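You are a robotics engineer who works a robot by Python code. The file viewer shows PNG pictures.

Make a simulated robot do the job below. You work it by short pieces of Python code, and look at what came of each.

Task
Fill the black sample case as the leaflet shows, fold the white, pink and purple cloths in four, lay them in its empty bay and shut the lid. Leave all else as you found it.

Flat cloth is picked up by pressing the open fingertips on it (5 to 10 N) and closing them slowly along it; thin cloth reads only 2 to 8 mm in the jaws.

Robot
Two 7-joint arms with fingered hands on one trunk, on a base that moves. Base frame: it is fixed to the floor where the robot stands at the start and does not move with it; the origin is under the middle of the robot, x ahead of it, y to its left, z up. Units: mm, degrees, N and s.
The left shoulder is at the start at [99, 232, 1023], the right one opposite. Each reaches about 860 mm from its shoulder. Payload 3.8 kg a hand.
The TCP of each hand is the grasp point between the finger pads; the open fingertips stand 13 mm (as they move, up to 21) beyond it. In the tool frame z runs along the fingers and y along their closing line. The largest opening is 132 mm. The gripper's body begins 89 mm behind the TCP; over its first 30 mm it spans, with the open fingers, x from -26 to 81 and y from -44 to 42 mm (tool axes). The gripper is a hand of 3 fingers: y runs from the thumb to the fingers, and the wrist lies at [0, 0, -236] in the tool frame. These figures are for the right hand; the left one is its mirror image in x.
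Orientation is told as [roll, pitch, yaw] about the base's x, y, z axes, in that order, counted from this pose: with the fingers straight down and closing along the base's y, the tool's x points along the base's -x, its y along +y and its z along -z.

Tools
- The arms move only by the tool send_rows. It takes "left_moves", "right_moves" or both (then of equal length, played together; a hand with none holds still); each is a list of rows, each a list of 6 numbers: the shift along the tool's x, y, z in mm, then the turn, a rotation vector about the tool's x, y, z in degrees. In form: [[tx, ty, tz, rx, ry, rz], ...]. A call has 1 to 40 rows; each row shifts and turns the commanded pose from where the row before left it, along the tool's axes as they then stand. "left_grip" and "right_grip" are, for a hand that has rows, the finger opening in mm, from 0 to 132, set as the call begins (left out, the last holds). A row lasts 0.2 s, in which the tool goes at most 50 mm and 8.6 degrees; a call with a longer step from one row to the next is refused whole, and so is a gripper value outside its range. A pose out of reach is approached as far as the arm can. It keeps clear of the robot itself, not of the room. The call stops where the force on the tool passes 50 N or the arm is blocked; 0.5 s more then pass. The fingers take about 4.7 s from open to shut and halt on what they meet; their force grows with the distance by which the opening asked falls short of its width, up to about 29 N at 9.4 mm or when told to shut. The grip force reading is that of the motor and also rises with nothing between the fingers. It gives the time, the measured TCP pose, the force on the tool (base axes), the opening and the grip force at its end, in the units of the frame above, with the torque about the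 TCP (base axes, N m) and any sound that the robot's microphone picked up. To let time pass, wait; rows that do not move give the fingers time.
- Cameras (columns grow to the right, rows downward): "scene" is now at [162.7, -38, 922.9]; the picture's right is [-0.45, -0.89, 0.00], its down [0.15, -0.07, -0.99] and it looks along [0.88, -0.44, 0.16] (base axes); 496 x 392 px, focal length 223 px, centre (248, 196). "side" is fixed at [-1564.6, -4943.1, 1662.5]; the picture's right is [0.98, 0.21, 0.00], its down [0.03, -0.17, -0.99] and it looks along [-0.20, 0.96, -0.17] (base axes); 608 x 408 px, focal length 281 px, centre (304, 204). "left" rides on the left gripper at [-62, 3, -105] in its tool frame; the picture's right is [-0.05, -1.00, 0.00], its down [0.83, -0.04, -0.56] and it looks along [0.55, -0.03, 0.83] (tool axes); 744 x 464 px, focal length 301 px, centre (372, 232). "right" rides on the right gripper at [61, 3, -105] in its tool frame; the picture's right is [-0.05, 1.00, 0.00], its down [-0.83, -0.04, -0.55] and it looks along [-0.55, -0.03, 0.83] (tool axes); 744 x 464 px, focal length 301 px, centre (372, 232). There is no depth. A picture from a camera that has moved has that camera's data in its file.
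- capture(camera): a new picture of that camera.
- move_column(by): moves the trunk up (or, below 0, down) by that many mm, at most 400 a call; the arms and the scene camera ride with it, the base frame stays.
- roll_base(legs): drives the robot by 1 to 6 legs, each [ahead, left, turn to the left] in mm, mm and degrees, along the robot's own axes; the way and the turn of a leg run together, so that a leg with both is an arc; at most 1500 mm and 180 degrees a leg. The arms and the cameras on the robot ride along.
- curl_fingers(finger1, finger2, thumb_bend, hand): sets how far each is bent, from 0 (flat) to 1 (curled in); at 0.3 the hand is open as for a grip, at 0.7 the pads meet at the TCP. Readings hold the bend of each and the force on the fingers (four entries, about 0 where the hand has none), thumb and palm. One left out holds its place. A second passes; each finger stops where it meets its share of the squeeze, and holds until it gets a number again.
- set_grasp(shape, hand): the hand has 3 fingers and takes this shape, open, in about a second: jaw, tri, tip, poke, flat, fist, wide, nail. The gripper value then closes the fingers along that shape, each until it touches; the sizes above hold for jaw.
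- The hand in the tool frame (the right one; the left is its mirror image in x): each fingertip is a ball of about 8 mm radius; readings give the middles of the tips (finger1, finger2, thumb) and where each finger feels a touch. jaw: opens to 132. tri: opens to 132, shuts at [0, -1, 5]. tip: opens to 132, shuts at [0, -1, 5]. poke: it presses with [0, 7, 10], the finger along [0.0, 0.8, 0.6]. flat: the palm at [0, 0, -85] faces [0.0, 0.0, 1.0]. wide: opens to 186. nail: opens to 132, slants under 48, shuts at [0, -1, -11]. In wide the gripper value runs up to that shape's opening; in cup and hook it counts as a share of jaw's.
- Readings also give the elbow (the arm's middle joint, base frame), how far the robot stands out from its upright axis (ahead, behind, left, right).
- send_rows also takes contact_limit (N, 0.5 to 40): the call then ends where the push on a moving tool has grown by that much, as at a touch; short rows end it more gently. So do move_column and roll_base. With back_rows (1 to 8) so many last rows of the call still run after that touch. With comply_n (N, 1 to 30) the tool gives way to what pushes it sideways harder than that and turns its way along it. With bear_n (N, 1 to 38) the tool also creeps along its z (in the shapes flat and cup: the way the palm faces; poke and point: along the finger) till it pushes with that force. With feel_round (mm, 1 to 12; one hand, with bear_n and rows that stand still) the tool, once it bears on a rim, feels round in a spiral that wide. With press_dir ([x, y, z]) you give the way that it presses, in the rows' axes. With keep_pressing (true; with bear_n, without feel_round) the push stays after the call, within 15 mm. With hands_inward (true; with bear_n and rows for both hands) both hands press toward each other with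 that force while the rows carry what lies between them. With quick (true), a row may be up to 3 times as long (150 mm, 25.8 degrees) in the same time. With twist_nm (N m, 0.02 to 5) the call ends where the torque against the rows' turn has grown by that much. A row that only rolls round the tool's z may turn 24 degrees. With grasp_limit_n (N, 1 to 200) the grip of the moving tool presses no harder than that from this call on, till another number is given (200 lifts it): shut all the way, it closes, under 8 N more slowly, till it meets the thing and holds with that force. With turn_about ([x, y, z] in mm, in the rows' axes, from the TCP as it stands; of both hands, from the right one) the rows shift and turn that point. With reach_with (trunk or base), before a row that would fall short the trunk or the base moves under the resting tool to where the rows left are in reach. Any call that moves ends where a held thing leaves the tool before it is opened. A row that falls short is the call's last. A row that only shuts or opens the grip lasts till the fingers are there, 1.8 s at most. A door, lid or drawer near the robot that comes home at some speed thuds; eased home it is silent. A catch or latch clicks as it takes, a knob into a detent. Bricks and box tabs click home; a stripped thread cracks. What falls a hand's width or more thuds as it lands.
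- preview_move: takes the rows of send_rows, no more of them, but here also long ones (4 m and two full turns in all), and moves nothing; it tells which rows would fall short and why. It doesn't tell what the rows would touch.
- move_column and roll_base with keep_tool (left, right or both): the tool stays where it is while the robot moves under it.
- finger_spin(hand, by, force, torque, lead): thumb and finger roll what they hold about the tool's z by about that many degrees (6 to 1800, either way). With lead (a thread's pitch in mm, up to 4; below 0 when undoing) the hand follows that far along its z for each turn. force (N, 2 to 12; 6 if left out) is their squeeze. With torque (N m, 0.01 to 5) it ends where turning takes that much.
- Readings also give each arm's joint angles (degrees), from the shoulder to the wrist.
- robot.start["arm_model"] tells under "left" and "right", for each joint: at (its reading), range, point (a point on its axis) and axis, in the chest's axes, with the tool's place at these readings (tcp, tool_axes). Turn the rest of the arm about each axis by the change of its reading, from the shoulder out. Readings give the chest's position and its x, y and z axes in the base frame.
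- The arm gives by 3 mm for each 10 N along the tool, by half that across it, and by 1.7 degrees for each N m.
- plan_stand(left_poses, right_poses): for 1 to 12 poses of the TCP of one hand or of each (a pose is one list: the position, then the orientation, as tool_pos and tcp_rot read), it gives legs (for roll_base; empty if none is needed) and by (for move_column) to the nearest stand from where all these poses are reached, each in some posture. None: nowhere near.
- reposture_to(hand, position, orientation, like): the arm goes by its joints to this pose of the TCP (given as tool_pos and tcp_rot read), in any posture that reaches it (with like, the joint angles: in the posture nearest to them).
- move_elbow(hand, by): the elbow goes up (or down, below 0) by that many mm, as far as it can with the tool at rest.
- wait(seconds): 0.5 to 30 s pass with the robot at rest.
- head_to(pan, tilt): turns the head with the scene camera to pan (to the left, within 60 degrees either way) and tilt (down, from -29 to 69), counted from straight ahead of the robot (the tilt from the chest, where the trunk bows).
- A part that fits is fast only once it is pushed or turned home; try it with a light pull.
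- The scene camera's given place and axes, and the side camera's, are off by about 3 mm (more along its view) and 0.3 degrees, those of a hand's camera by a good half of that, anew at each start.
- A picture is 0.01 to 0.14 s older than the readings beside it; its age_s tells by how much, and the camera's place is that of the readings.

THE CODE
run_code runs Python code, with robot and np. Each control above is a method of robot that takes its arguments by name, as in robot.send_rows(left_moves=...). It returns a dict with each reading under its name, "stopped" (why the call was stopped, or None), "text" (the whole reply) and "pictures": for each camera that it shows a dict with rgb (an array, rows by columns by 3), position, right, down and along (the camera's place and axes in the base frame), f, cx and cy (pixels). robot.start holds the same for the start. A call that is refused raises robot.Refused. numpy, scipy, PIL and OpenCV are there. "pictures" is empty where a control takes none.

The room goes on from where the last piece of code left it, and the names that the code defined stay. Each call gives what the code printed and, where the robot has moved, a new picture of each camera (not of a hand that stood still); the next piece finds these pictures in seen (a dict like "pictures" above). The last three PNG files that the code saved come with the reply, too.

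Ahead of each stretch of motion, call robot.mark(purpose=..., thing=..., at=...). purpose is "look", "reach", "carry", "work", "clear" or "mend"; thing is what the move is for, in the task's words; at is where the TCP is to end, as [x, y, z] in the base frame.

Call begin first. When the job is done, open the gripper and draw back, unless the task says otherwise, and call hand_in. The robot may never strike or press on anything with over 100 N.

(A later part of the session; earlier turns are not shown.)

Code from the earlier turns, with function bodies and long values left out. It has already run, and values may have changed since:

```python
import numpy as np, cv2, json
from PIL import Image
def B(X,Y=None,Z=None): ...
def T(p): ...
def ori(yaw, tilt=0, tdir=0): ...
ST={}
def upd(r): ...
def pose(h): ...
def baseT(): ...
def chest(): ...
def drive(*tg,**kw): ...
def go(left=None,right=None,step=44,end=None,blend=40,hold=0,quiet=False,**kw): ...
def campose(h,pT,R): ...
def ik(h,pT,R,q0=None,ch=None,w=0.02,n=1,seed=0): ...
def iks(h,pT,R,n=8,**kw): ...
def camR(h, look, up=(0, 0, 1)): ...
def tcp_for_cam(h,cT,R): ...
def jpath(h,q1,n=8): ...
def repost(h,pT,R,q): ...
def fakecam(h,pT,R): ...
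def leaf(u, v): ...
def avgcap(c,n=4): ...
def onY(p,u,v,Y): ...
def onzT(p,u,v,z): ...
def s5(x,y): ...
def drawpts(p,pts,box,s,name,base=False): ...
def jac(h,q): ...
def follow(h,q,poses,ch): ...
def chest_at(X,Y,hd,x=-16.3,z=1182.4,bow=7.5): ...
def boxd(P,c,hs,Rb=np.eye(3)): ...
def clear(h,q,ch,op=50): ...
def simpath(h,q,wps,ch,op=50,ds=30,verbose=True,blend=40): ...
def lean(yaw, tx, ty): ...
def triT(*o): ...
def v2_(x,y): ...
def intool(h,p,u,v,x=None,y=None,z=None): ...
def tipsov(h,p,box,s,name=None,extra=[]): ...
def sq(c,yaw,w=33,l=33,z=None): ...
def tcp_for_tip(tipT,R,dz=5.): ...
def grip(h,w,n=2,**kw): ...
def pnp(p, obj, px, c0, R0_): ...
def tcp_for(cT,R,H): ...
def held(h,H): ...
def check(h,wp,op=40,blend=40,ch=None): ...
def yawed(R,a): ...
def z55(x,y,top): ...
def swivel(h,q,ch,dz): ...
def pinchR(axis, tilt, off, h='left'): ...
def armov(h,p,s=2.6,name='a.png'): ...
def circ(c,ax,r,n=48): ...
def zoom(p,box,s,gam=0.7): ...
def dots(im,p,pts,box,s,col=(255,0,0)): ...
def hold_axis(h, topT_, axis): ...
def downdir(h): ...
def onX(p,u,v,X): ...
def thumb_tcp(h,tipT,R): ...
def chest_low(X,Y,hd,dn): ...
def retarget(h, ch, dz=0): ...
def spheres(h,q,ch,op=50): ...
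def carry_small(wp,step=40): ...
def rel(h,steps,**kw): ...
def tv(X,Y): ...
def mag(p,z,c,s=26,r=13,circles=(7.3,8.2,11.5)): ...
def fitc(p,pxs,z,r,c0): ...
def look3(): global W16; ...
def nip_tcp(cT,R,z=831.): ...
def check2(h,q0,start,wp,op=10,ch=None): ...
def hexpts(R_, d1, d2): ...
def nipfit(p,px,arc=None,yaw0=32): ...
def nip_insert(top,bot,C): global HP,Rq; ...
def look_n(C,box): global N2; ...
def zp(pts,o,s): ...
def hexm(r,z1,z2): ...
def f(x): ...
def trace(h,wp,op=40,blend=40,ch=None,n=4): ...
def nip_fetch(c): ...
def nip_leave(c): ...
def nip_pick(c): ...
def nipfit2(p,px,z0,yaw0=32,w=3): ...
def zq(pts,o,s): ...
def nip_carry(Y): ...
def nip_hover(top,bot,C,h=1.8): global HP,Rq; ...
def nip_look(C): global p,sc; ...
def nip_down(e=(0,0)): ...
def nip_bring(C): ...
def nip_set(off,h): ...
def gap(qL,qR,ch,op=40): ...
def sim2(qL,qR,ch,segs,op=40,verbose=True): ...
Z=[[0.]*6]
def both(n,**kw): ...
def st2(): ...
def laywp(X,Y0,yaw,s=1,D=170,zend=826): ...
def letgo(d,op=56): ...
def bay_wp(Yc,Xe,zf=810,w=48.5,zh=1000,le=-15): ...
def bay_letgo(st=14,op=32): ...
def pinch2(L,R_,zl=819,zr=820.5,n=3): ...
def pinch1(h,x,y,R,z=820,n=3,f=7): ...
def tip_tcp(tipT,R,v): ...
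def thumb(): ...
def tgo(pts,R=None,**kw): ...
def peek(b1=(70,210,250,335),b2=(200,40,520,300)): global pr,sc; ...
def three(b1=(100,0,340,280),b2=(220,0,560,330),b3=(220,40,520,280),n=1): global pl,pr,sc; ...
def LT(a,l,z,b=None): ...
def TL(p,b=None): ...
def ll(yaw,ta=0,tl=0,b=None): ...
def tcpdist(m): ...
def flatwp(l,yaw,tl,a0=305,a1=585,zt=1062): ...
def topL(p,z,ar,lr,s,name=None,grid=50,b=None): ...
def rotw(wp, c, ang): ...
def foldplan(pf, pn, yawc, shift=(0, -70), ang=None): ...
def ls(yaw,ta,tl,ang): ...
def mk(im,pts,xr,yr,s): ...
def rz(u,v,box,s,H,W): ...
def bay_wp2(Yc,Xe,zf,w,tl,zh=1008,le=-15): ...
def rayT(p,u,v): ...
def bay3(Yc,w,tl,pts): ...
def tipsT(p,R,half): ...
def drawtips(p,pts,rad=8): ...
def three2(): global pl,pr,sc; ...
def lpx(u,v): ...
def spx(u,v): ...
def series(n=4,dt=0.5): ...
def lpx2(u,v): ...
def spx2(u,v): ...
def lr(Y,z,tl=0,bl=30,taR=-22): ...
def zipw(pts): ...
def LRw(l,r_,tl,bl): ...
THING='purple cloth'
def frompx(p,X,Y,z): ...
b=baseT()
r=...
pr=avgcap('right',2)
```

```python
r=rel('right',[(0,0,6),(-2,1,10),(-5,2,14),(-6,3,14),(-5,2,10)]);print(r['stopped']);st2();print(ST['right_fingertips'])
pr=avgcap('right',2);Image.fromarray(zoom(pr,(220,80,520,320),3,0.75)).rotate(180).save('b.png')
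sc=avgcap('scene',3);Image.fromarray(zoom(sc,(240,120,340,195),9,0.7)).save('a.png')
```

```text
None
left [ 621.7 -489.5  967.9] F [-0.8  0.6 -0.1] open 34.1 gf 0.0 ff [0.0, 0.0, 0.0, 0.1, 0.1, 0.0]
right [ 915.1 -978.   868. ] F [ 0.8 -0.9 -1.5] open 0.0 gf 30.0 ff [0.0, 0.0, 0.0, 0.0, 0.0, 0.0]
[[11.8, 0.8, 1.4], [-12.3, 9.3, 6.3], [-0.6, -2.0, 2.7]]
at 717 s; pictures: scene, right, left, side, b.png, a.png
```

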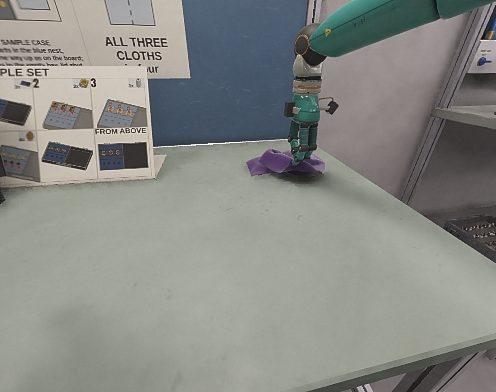

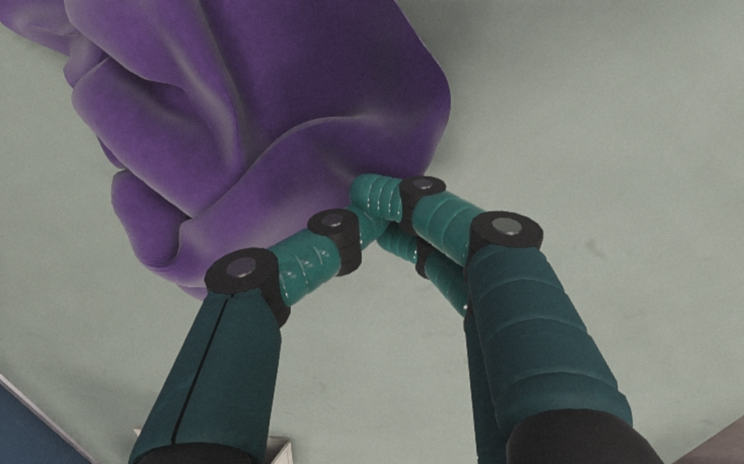

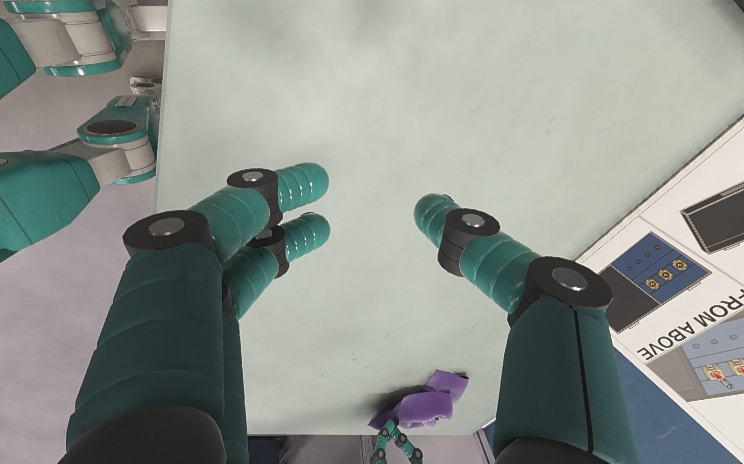

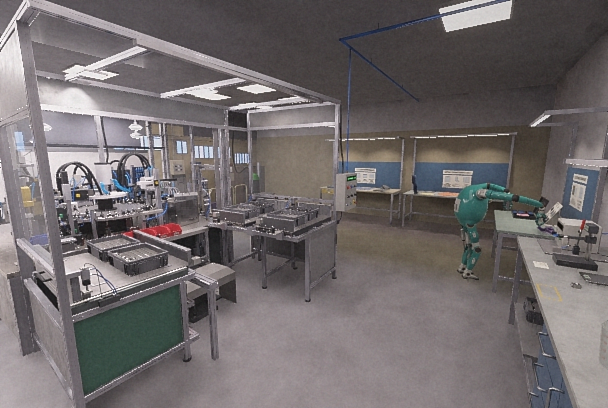

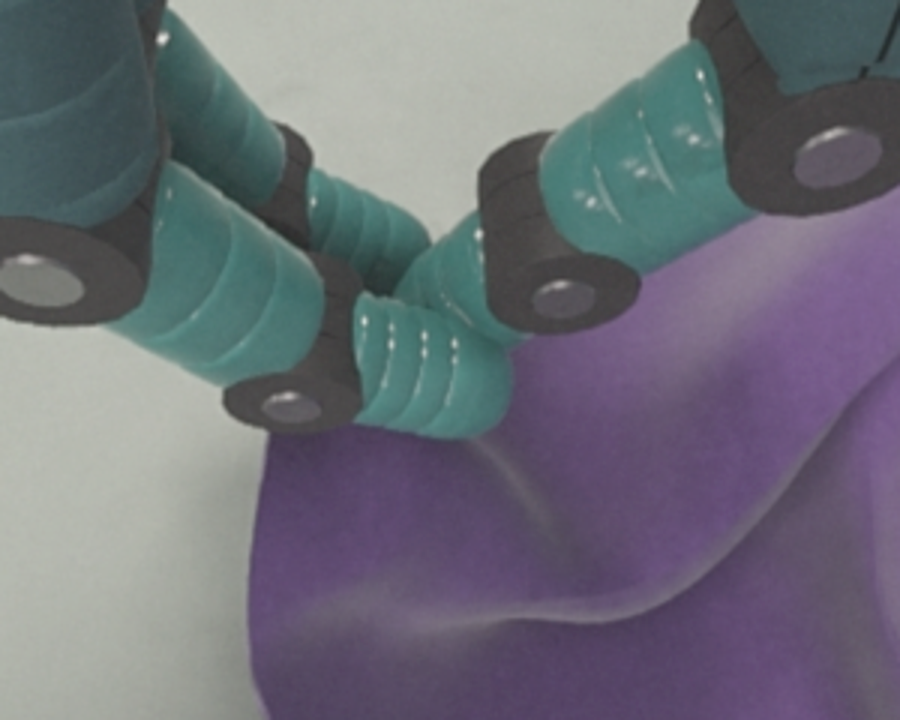

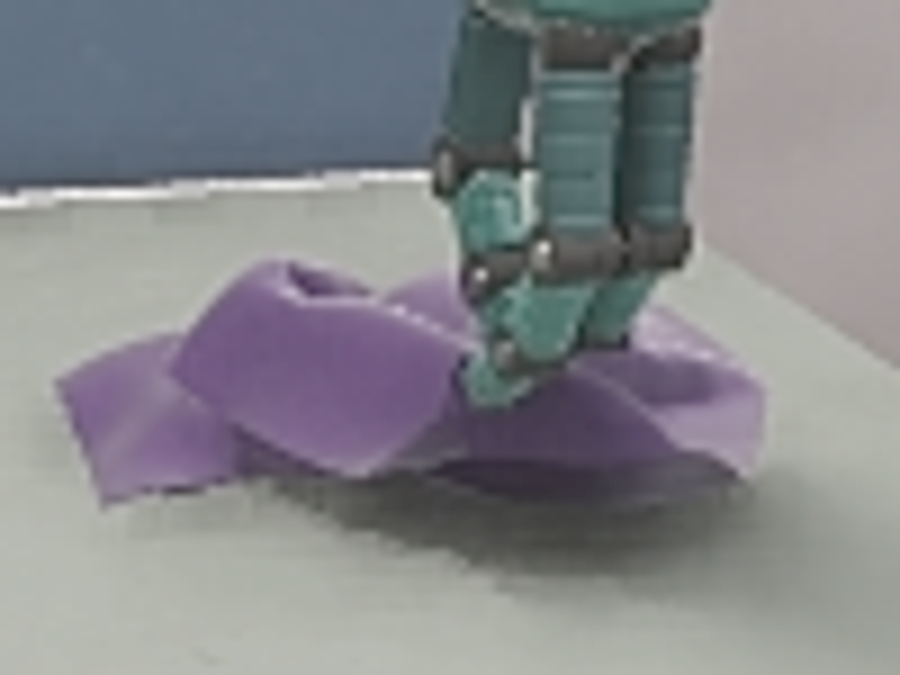

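```python
wr=[((880,-950,980),ori(105),60),((800,-850,1140),ls(150,-8,0,22),80),(LT(470,-90,1185),ll(225,-14,-12),60),(LT(445,-55,1185),ll(270,-15,-15))]
wl=[(LT(470,235,950),ll(90,0,40))]
sim2(ST['left_joint angles'],ST['right_joint angles'],chest(),[(wl,wr)],30)
robot.mark(purpose="work",thing=THING,at=list(B(wr[-1][0])))
r=go(left=wl,right=wr,step=26,left_grip=40,quiet=True);print(r['stopped']);st2();print(ST['right_fingertips'])
pr=avgcap('right',1)
```

```text
gap (329, 'fing', 'fing')
   l err 0 mg 38 (131, 'table', 'fing') q [ 65  76 -65  91 -52  63  17] elb [ 225 -218 1184]
   r err 0 mg 20 (78, 'table', 'fing') q [ 106   56  -60  104  -78   88 -103] elb [  639 -1011  1313]
None
left [ 575.2 -371.4  956.5] F [-0.3 -0.1 -0.8] open 39.7 gf 0.0 ff [0.1, 0.0, 0.0, 0.0, 0.1, 0.0]
right [ 663.8 -647.5 1184.4] F [ 0.7 -1.1 -1.7] open 0.0 gf 29.1 ff [0.0, 0.0, 0.0, 0.0, 0.0, 0.0]
[[11.8, 0.8, 1.4], [-12.4, 7.3, 6.5], [-0.8, 0.0, 2.0]]
at 729 s; pictures: scene, right, left, side
```

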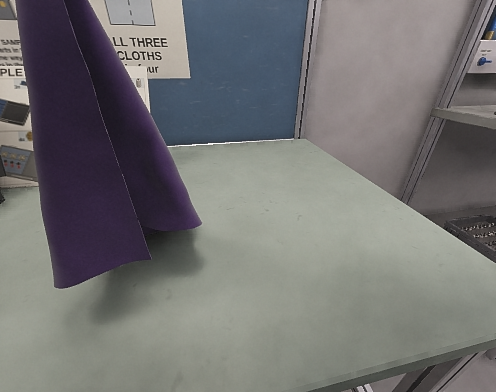

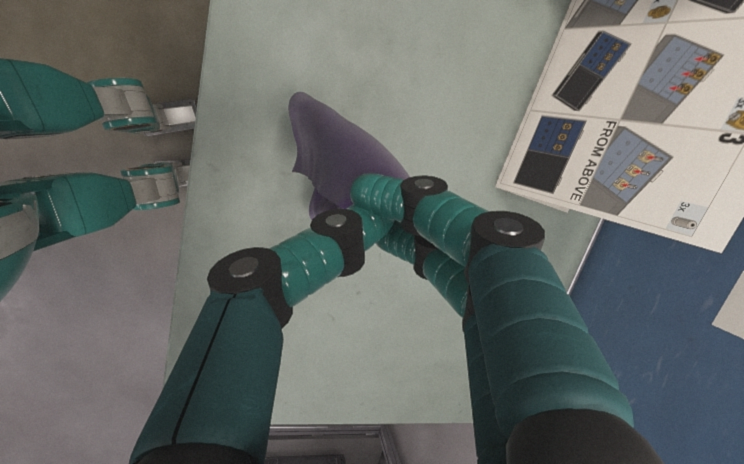

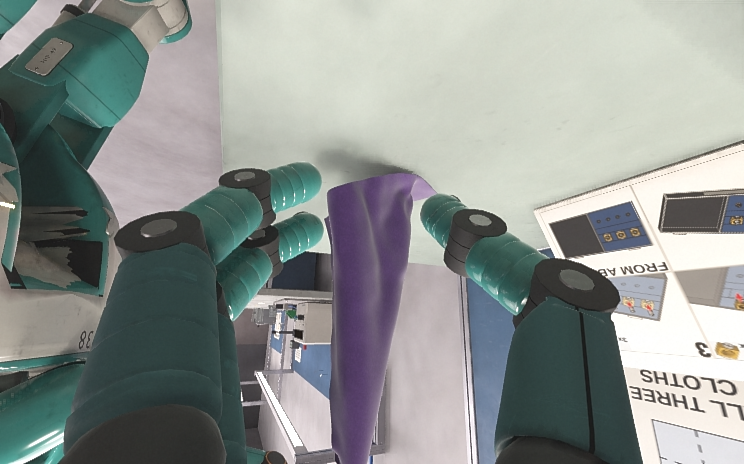

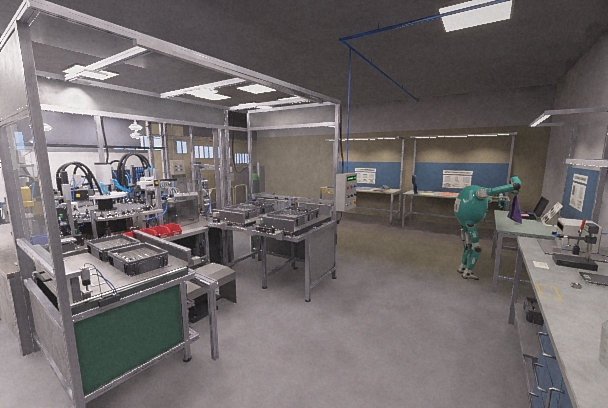

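```python
sc=avgcap('scene',1);pl=avgcap('left',1);pr=avgcap('right',1)
X,e=triT((sc,150,260),(pr,293,171));print('side corner',TL(X),e,np.linalg.norm(X-T(pose('right')[0])))
X,e=triT((sc,55,288),(pr,298,93));print('fold',TL(X),e,np.linalg.norm(X-T(pose('right')[0])))
Image.fromarray(zoom(sc,(0,100,260,330),3.5,0.6)).save('a.png')
Image.fromarray(zoom(pr,(250,70,450,260),4.5,0.7)).save('c.png')
Image.fromarray(zoom(pl,(280,140,480,330),4.5,0.9)).rotate(180).save('b.png')
```

```text
side corner [414.1 -63.6 867.5] [1.3, 1.3] 318.81307517895453
fold [439.4  33.2 859.4] [1.4, 1.4] 336.745044440627
at 729 s; pictures: a.png, c.png, b.png
```

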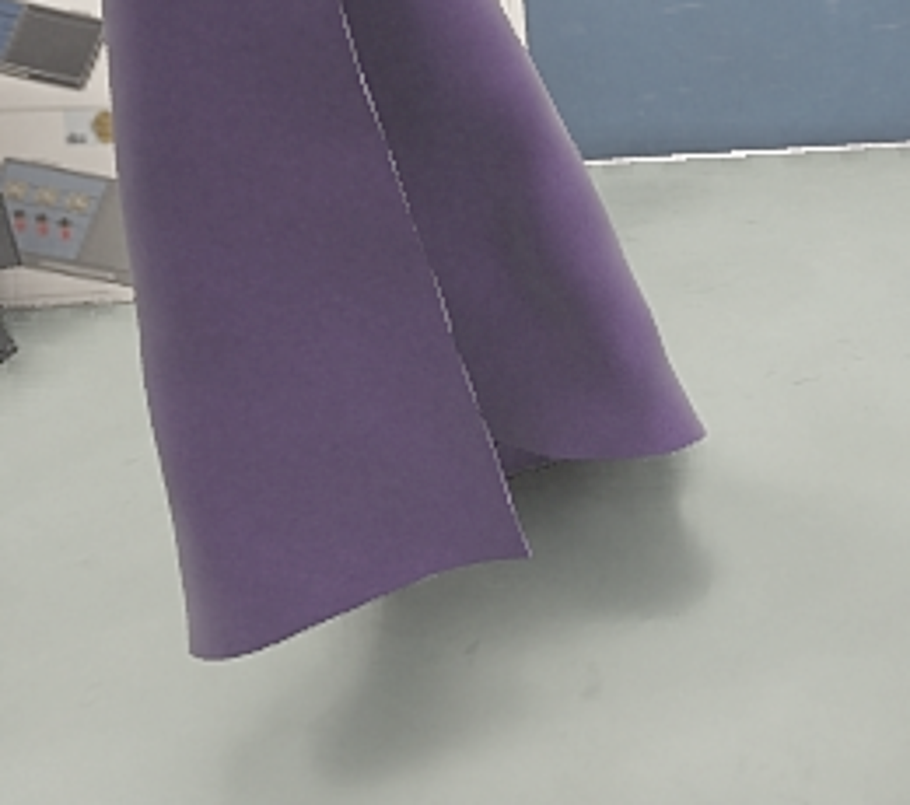

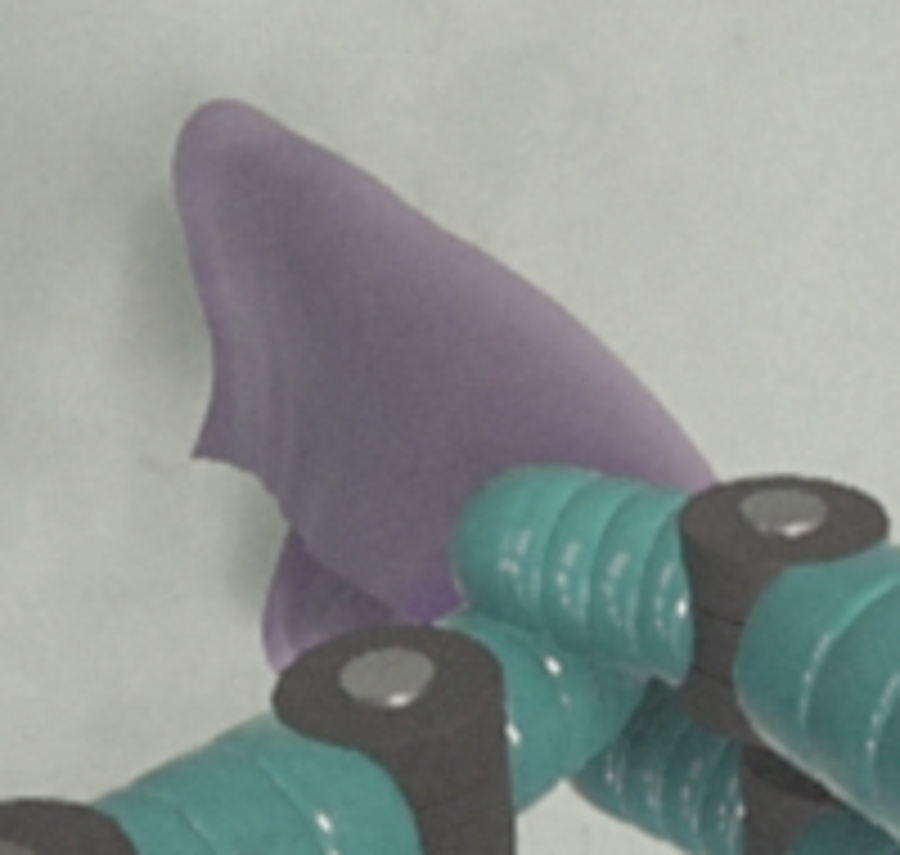

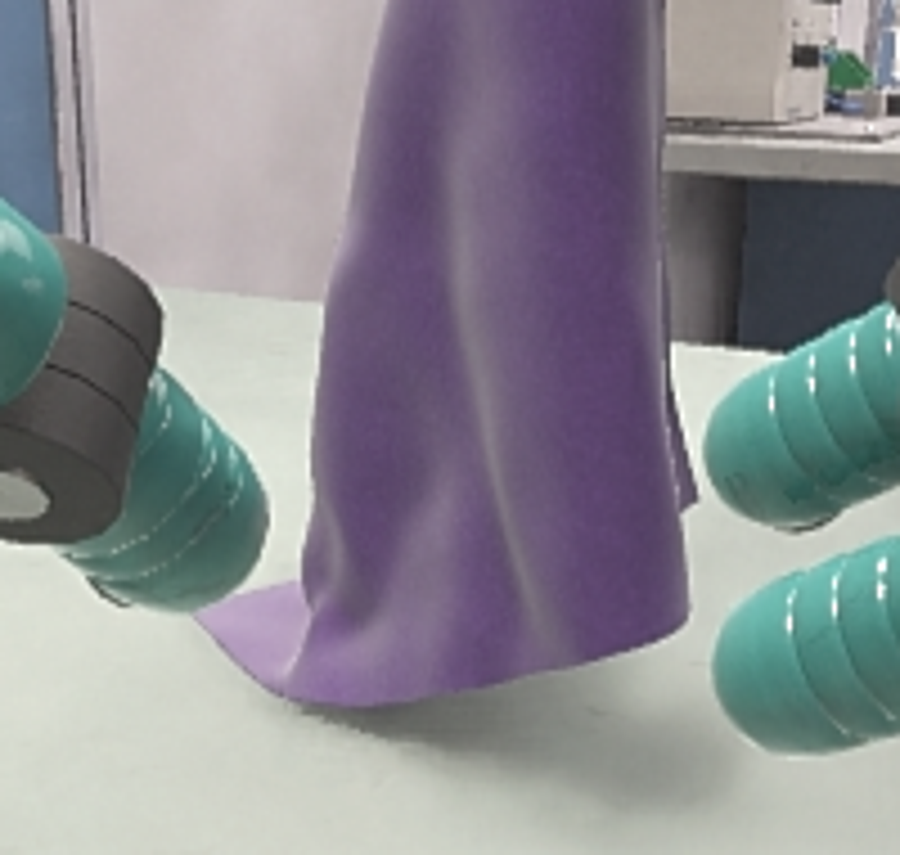

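```python
wr=[(LT(447,-55,1262),ll(245,-15,-12),40),(LT(450,-50,1275),ll(125,-16,-6))]
sim2(ST['left_joint angles'],ST['right_joint angles'],chest(),[(None,wr)],30)
robot.mark(purpose="work",thing=THING,at=list(B(wr[-1][0])))
r=go(right=wr,step=24,quiet=True);print(r['stopped']);st2();print(ST['right_fingertips'])
r=drive((230,-560,-10));BP=baseT()
r=upd(robot.head_to(pan=8,tilt=38));st2();print(ST['right_fingertips'])
r=upd(robot.wait(seconds=4))
three2()
```

```text
gap (339, 'fing', 'fing')
   l err 0 mg 52 (136, 'table', 'fing') q [ 65  76 -64  92 -53  63  18] elb [ 221 -217 1185]
   r err 0 mg 19 (337, 'leaflet', 'fing') q [127  51 -74  87 -68  95  33] elb [ 596 -971 1401]
None
left [ 575.4 -370.8  956.5] F [-0.4  0.5 -0.2] open 39.7 gf 0.0 ff [0.0, 0.0, 0.0, 0.0, 0.0, 0.0]
right [ 663.6 -642.8 1275.6] F [ 0.6 -1.  -1.7] open 0.0 gf 29.0 ff [0.0, 0.0, 0.0, 0.0, 0.1, 0.0]
[[11.8, 1.6, 1.9], [-12.4, 7.3, 6.5], [0.1, 1.8, 1.7]]
stopped None base [ 229.1 -555.   -10.1] stands out [540.0, 280.0, 580.0, 390.0]
left [ 732.1 -404.4  956.3] F [ 0.1  0.  -0.2] open 39.7 gf 0.0 ff [0.0, 0.0, 0.0, 0.0, 0.0, 0.0]
right [ 664.1 -682.1 1275.2] F [ 0.1 -1.1 -1.5] open 0.0 gf 28.9 ff [0.0, 0.0, 0.0, 0.0, 0.0, 0.0]
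[[11.8, 1.6, 1.9], [-11.6, 7.5, 6.4], [0.1, 1.8, 1.7]]
at 745 s; pictures: scene, right, left, side, a.png, b.png, c.png
```

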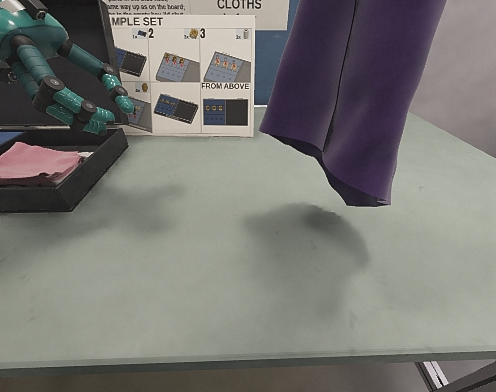

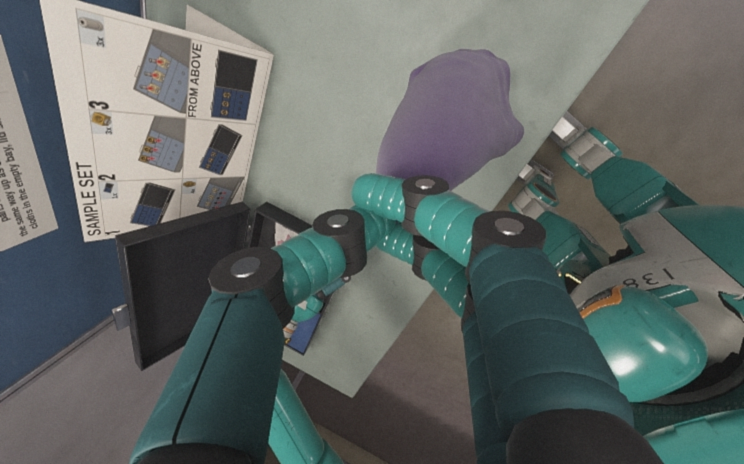

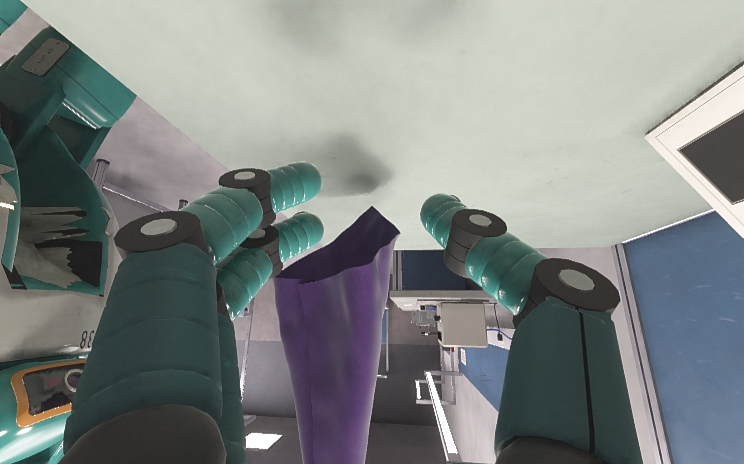

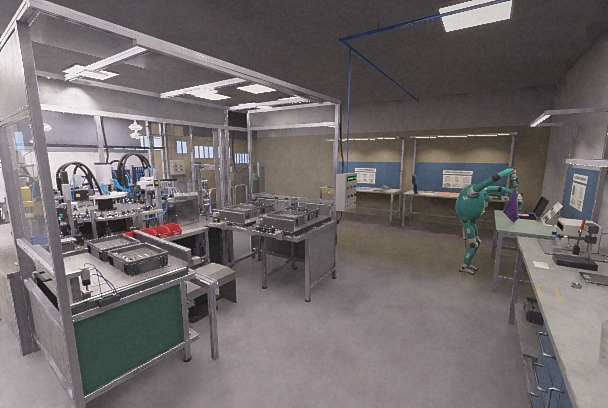

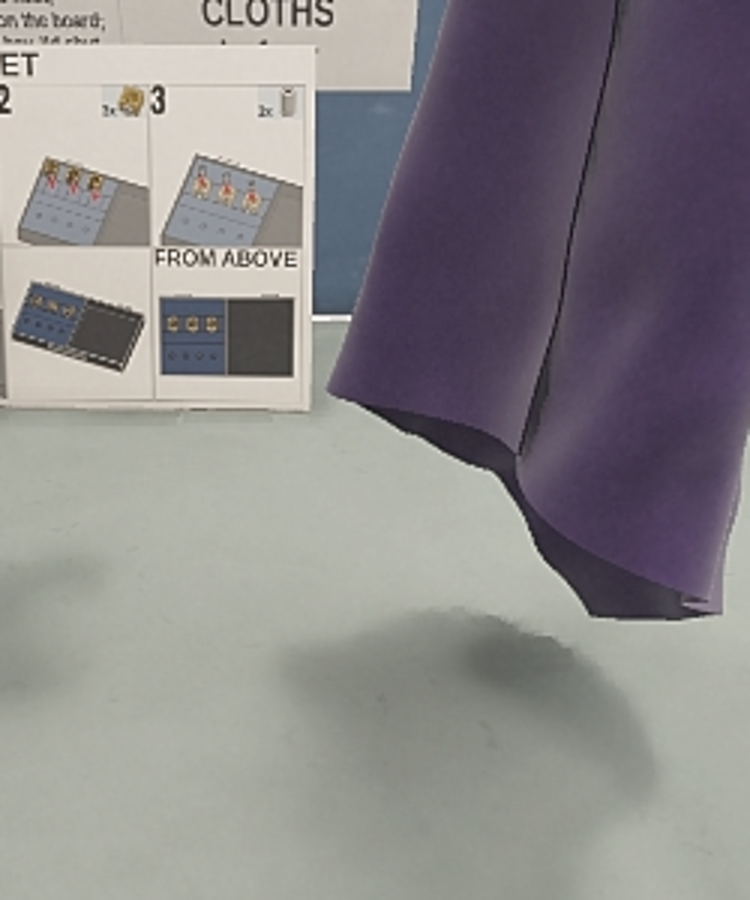

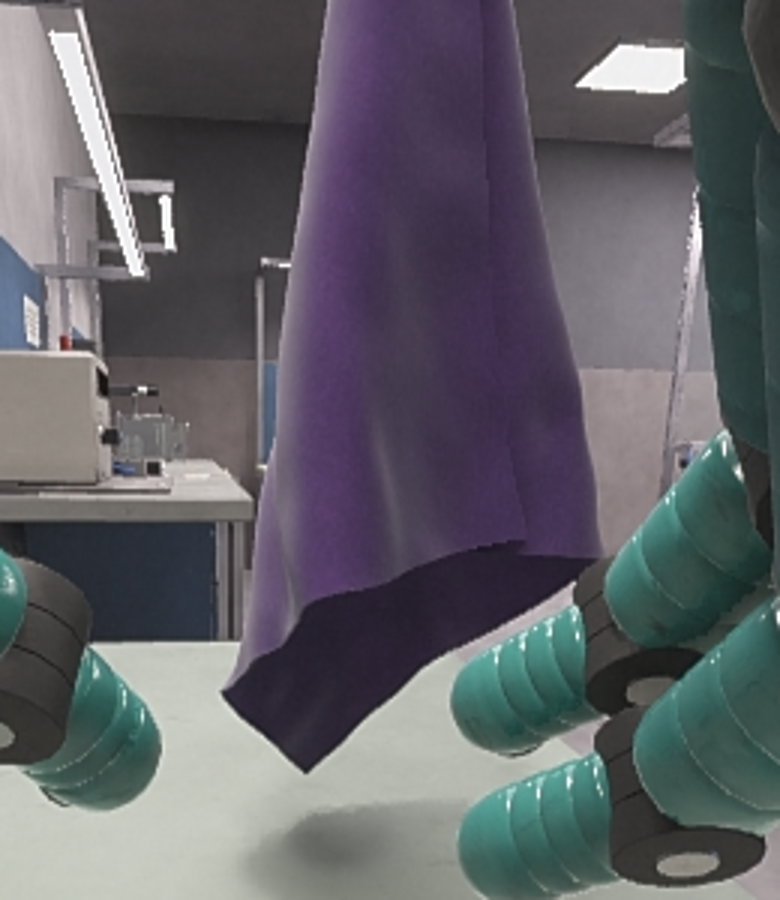

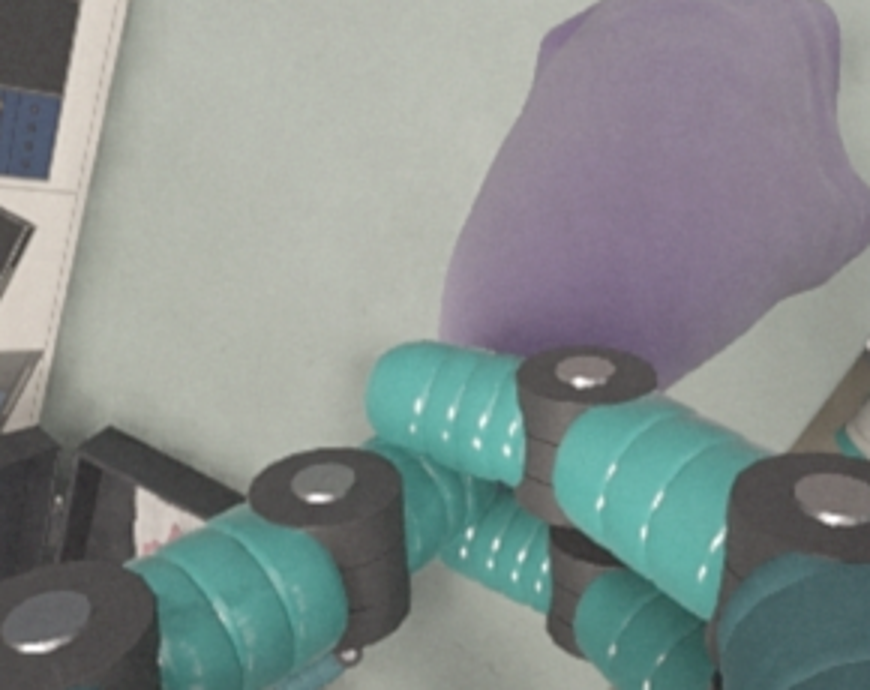

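```python
r=upd(robot.wait(seconds=6));print(ST['right_fingertips'])
def series(n=4):
    S=[];L=[]
    for i in range(n):
        s=avgcap('scene',1);l=avgcap('left',1)
        S.append(zoom(s,(230,0,460,250),1.5,0.6));L.append(np.array(Image.fromarray(l['rgb']).rotate(180).crop((290,0,510,290)).resize((330,435),Image.BICUBIC)))
    Image.fromarray(np.hstack(S)).save('a.png');Image.fromarray(np.hstack(L)).save('b.png')
series(3)
pr=avgcap('right',1);Image.fromarray(zoom(pr,(300,20,560,290),3.4,0.7)).save('c.png')
```

```text
[[11.8, 1.6, 1.9], [-11.6, 7.5, 6.4], [0.1, 1.8, 1.7]]
at 751 s; pictures: scene, side, a.png, b.png, c.png
```

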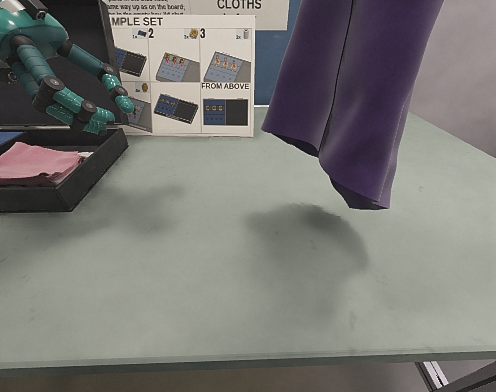

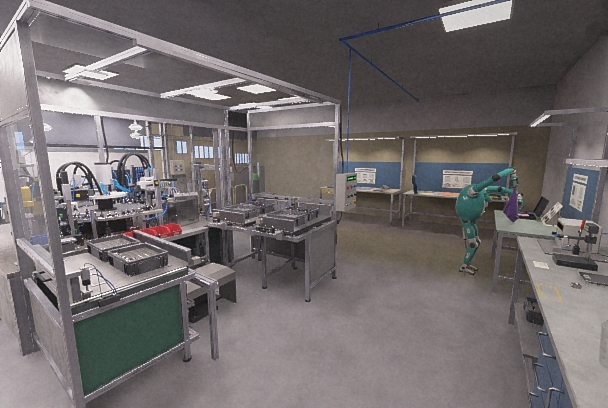

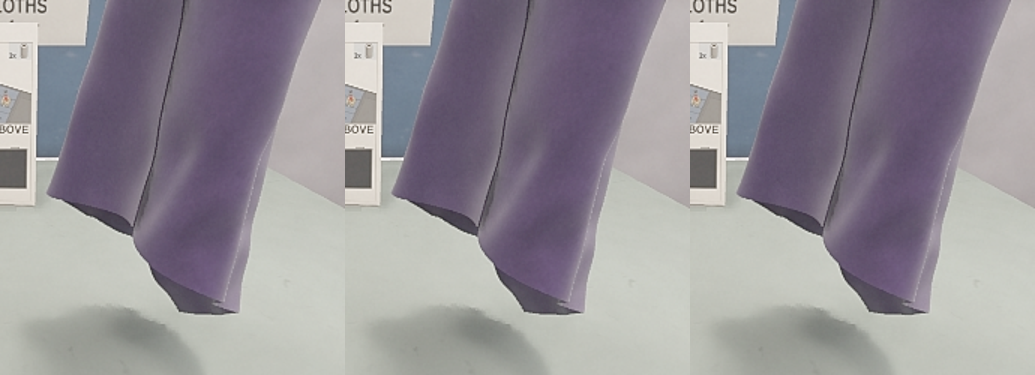

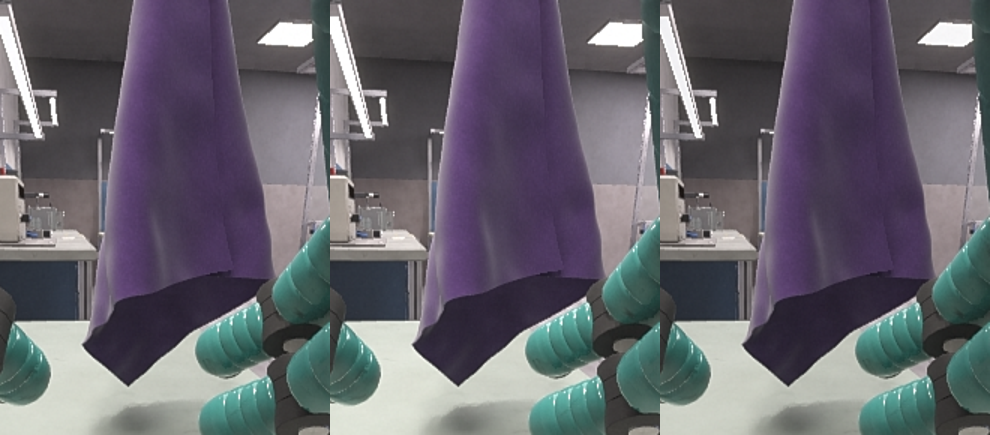

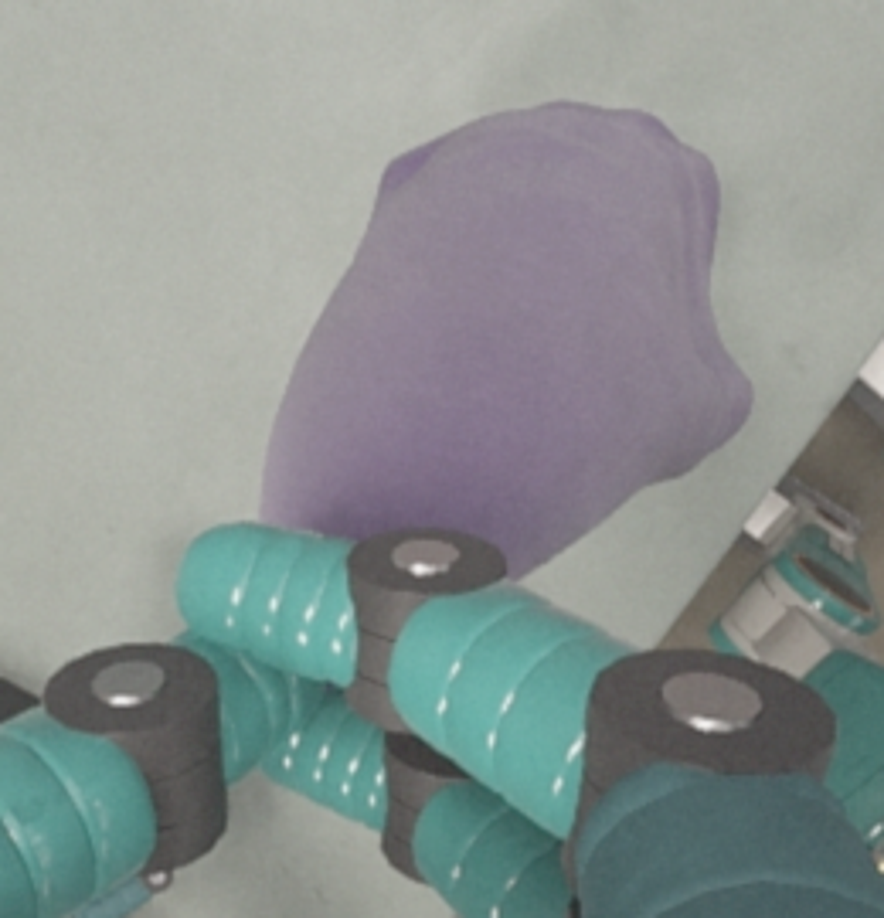

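```python
wr=[(LT(410,-85,1272),ll(28,-16,-6))]
sim2(ST['left_joint angles'],ST['right_joint angles'],chest(),[(None,wr),(None,[(LT(455,-35,1195),ll(28,-16,-6))])],30)
robot.mark(purpose="work",thing=THING,at=list(B(wr[-1][0])))
r=go(right=wr,step=20,quiet=True);print(r['stopped']);st2();print(ST['right_fingertips'])
r=upd(robot.wait(seconds=3))
def three3():
    global sc,pl,pr
    sc=avgcap('scene',1);pl=avgcap('left',1);pr=avgcap('right',1)
    Image.fromarray(zoom(sc,(200,0,496,300),3,0.6)).save('a.png')
    Image.fromarray(np.array(Image.fromarray(pl['rgb']).rotate(180).crop((270,0,530,300)).resize((780,900),Image.BICUBIC))).save('b.png')
    Image.fromarray(zoom(pr,(200,0,560,300),2.6,0.7)).save('c.png')
three3()
```

```text
gap (382, 'palm', 'fing')
   l err 0 mg 51 (125, 'rwall', 'cam') q [ 65  76 -63  93 -53  63  18] elb [ 511  -86 1184]
   r err 0 mg 20 (381, 'leaflet', 'fing') q [136  61 -85  99 -60  88 131] elb [ 381 -960 1428]
gap (311, 'fing', 'fing')
   l err 0 mg 51 (125, 'rwall', 'cam') q [ 65  76 -63  93 -53  63  18] elb [ 511  -86 1184]
   r err 0 mg 29 (347, 'leaflet', 'fing') q [129  51 -89  96 -67  79 134] elb [ 431 -926 1405]
None
left [ 732.1 -404.3  956.4] F [ 0.   0.4 -0.2] open 39.7 gf 0.1 ff [0.0, 0.0, 0.1, 0.1, 0.0, 0.0]
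right [ 615.6 -709.6 1279.6] F [-0.5 -1.  -1.4] open 0.0 gf 29.2 ff [0.0, 0.0, 0.0, 0.0, 0.0, 0.0]
[[11.8, 1.6, 1.9], [-12.5, 7.9, 5.8], [-0.2, 2.2, 1.1]]
at 761 s; pictures: scene, right, side, a.png, b.png, c.png
```

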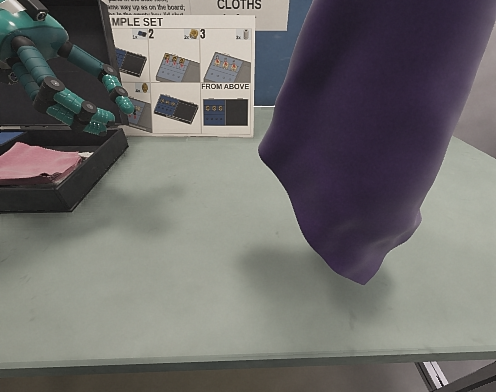

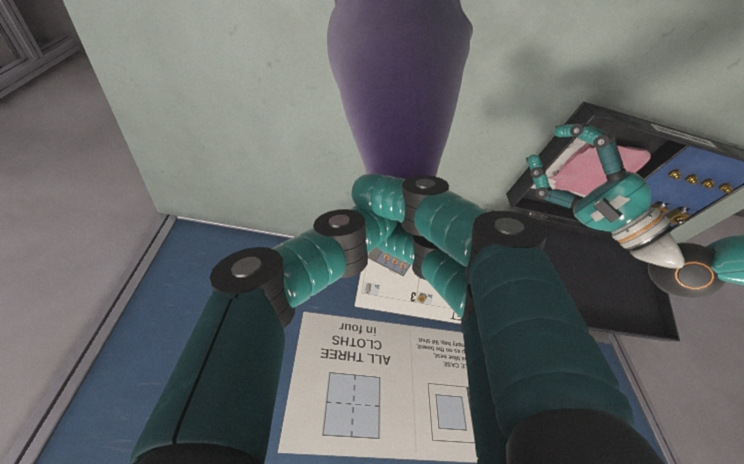

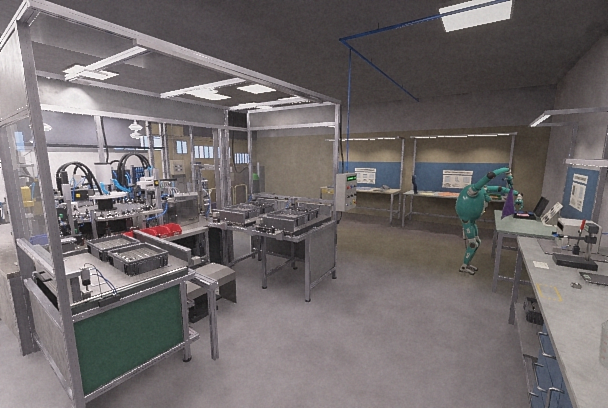

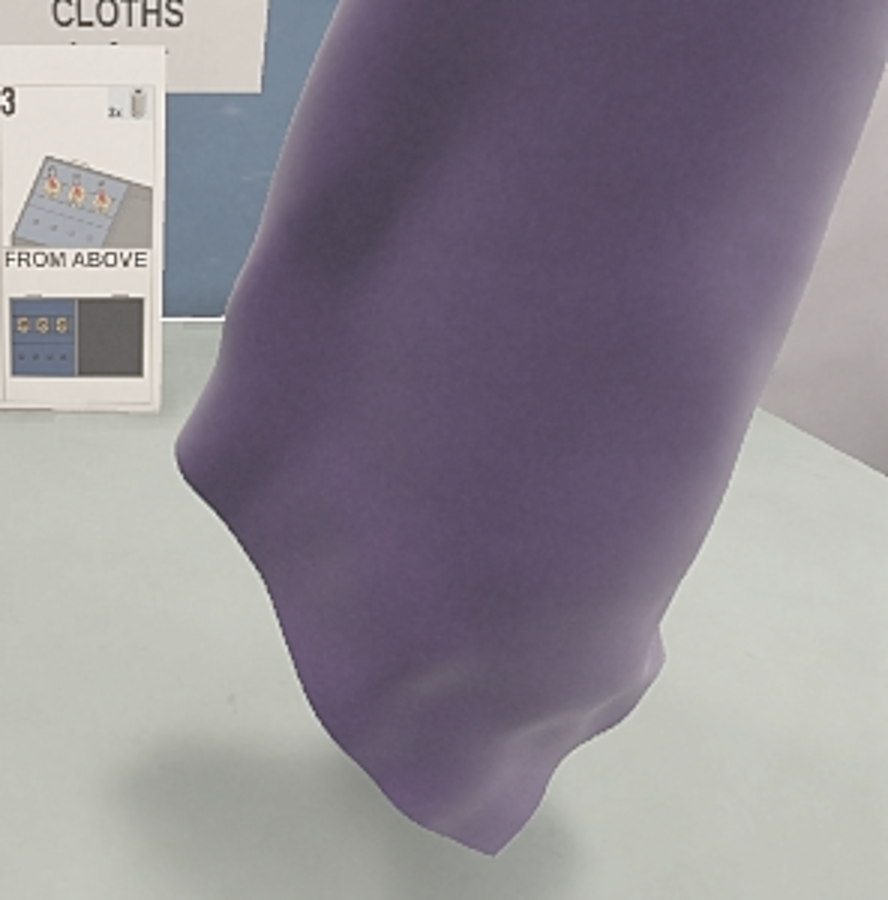

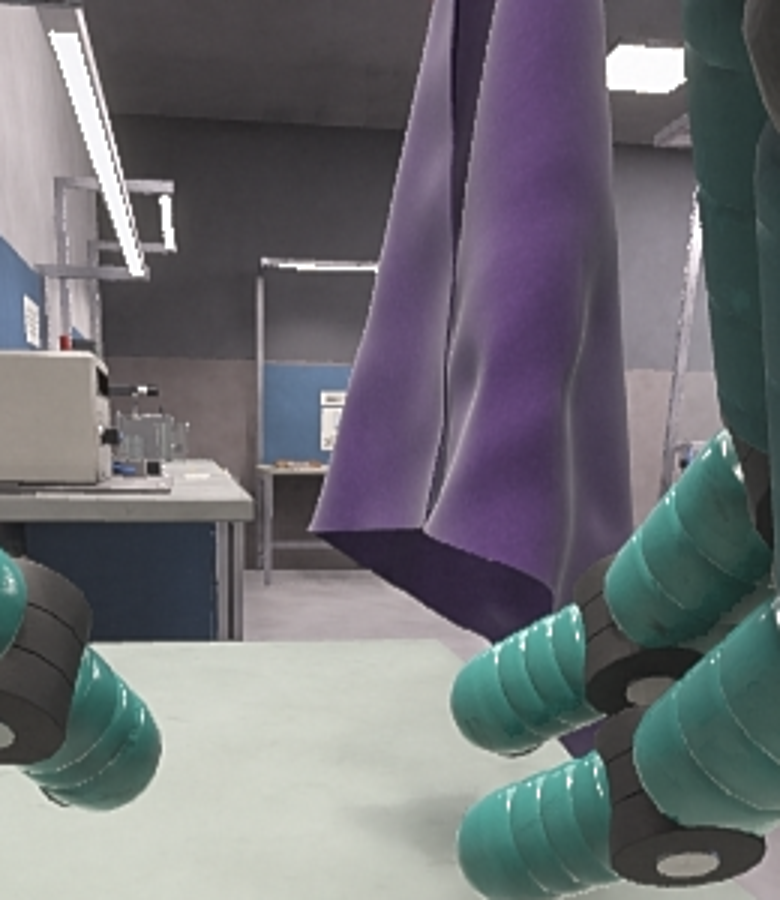

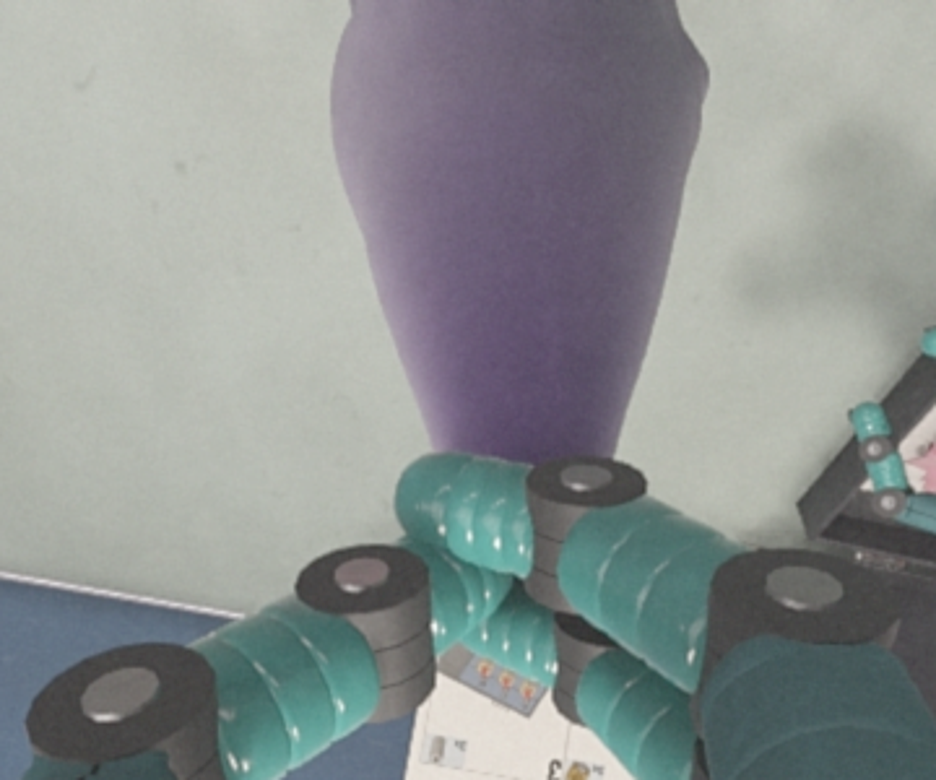

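```python
wr=[(LT(418,-78,1255),ll(28,-16,-6),15),(LT(462,-38,1198),ll(28,-12,-4))]
robot.mark(purpose="work",thing=THING,at=list(B(wr[-1][0])))
r=go(right=wr,step=16,quiet=True);print(r['stopped']);st2();print(ST['right_fingertips'])
r=upd(robot.wait(seconds=1.5))
three3()
```

```text
None
left [ 732.1 -404.3  956.4] F [ 0.1  0.3 -0.4] open 39.7 gf 0.1 ff [0.0, 0.1, 0.1, 0.0, 0.0, 0.1]
right [ 676.9 -673.6 1197.7] F [-0.4 -0.9 -1.3] open 0.0 gf 28.6 ff [0.1, 0.1, 0.0, 0.1, 0.0, 0.1]
[[11.8, 1.6, 1.9], [-12.5, 7.9, 5.8], [-0.2, 2.2, 1.1]]
at 766 s; pictures: scene, right, side, a.png, b.png, c.png
```

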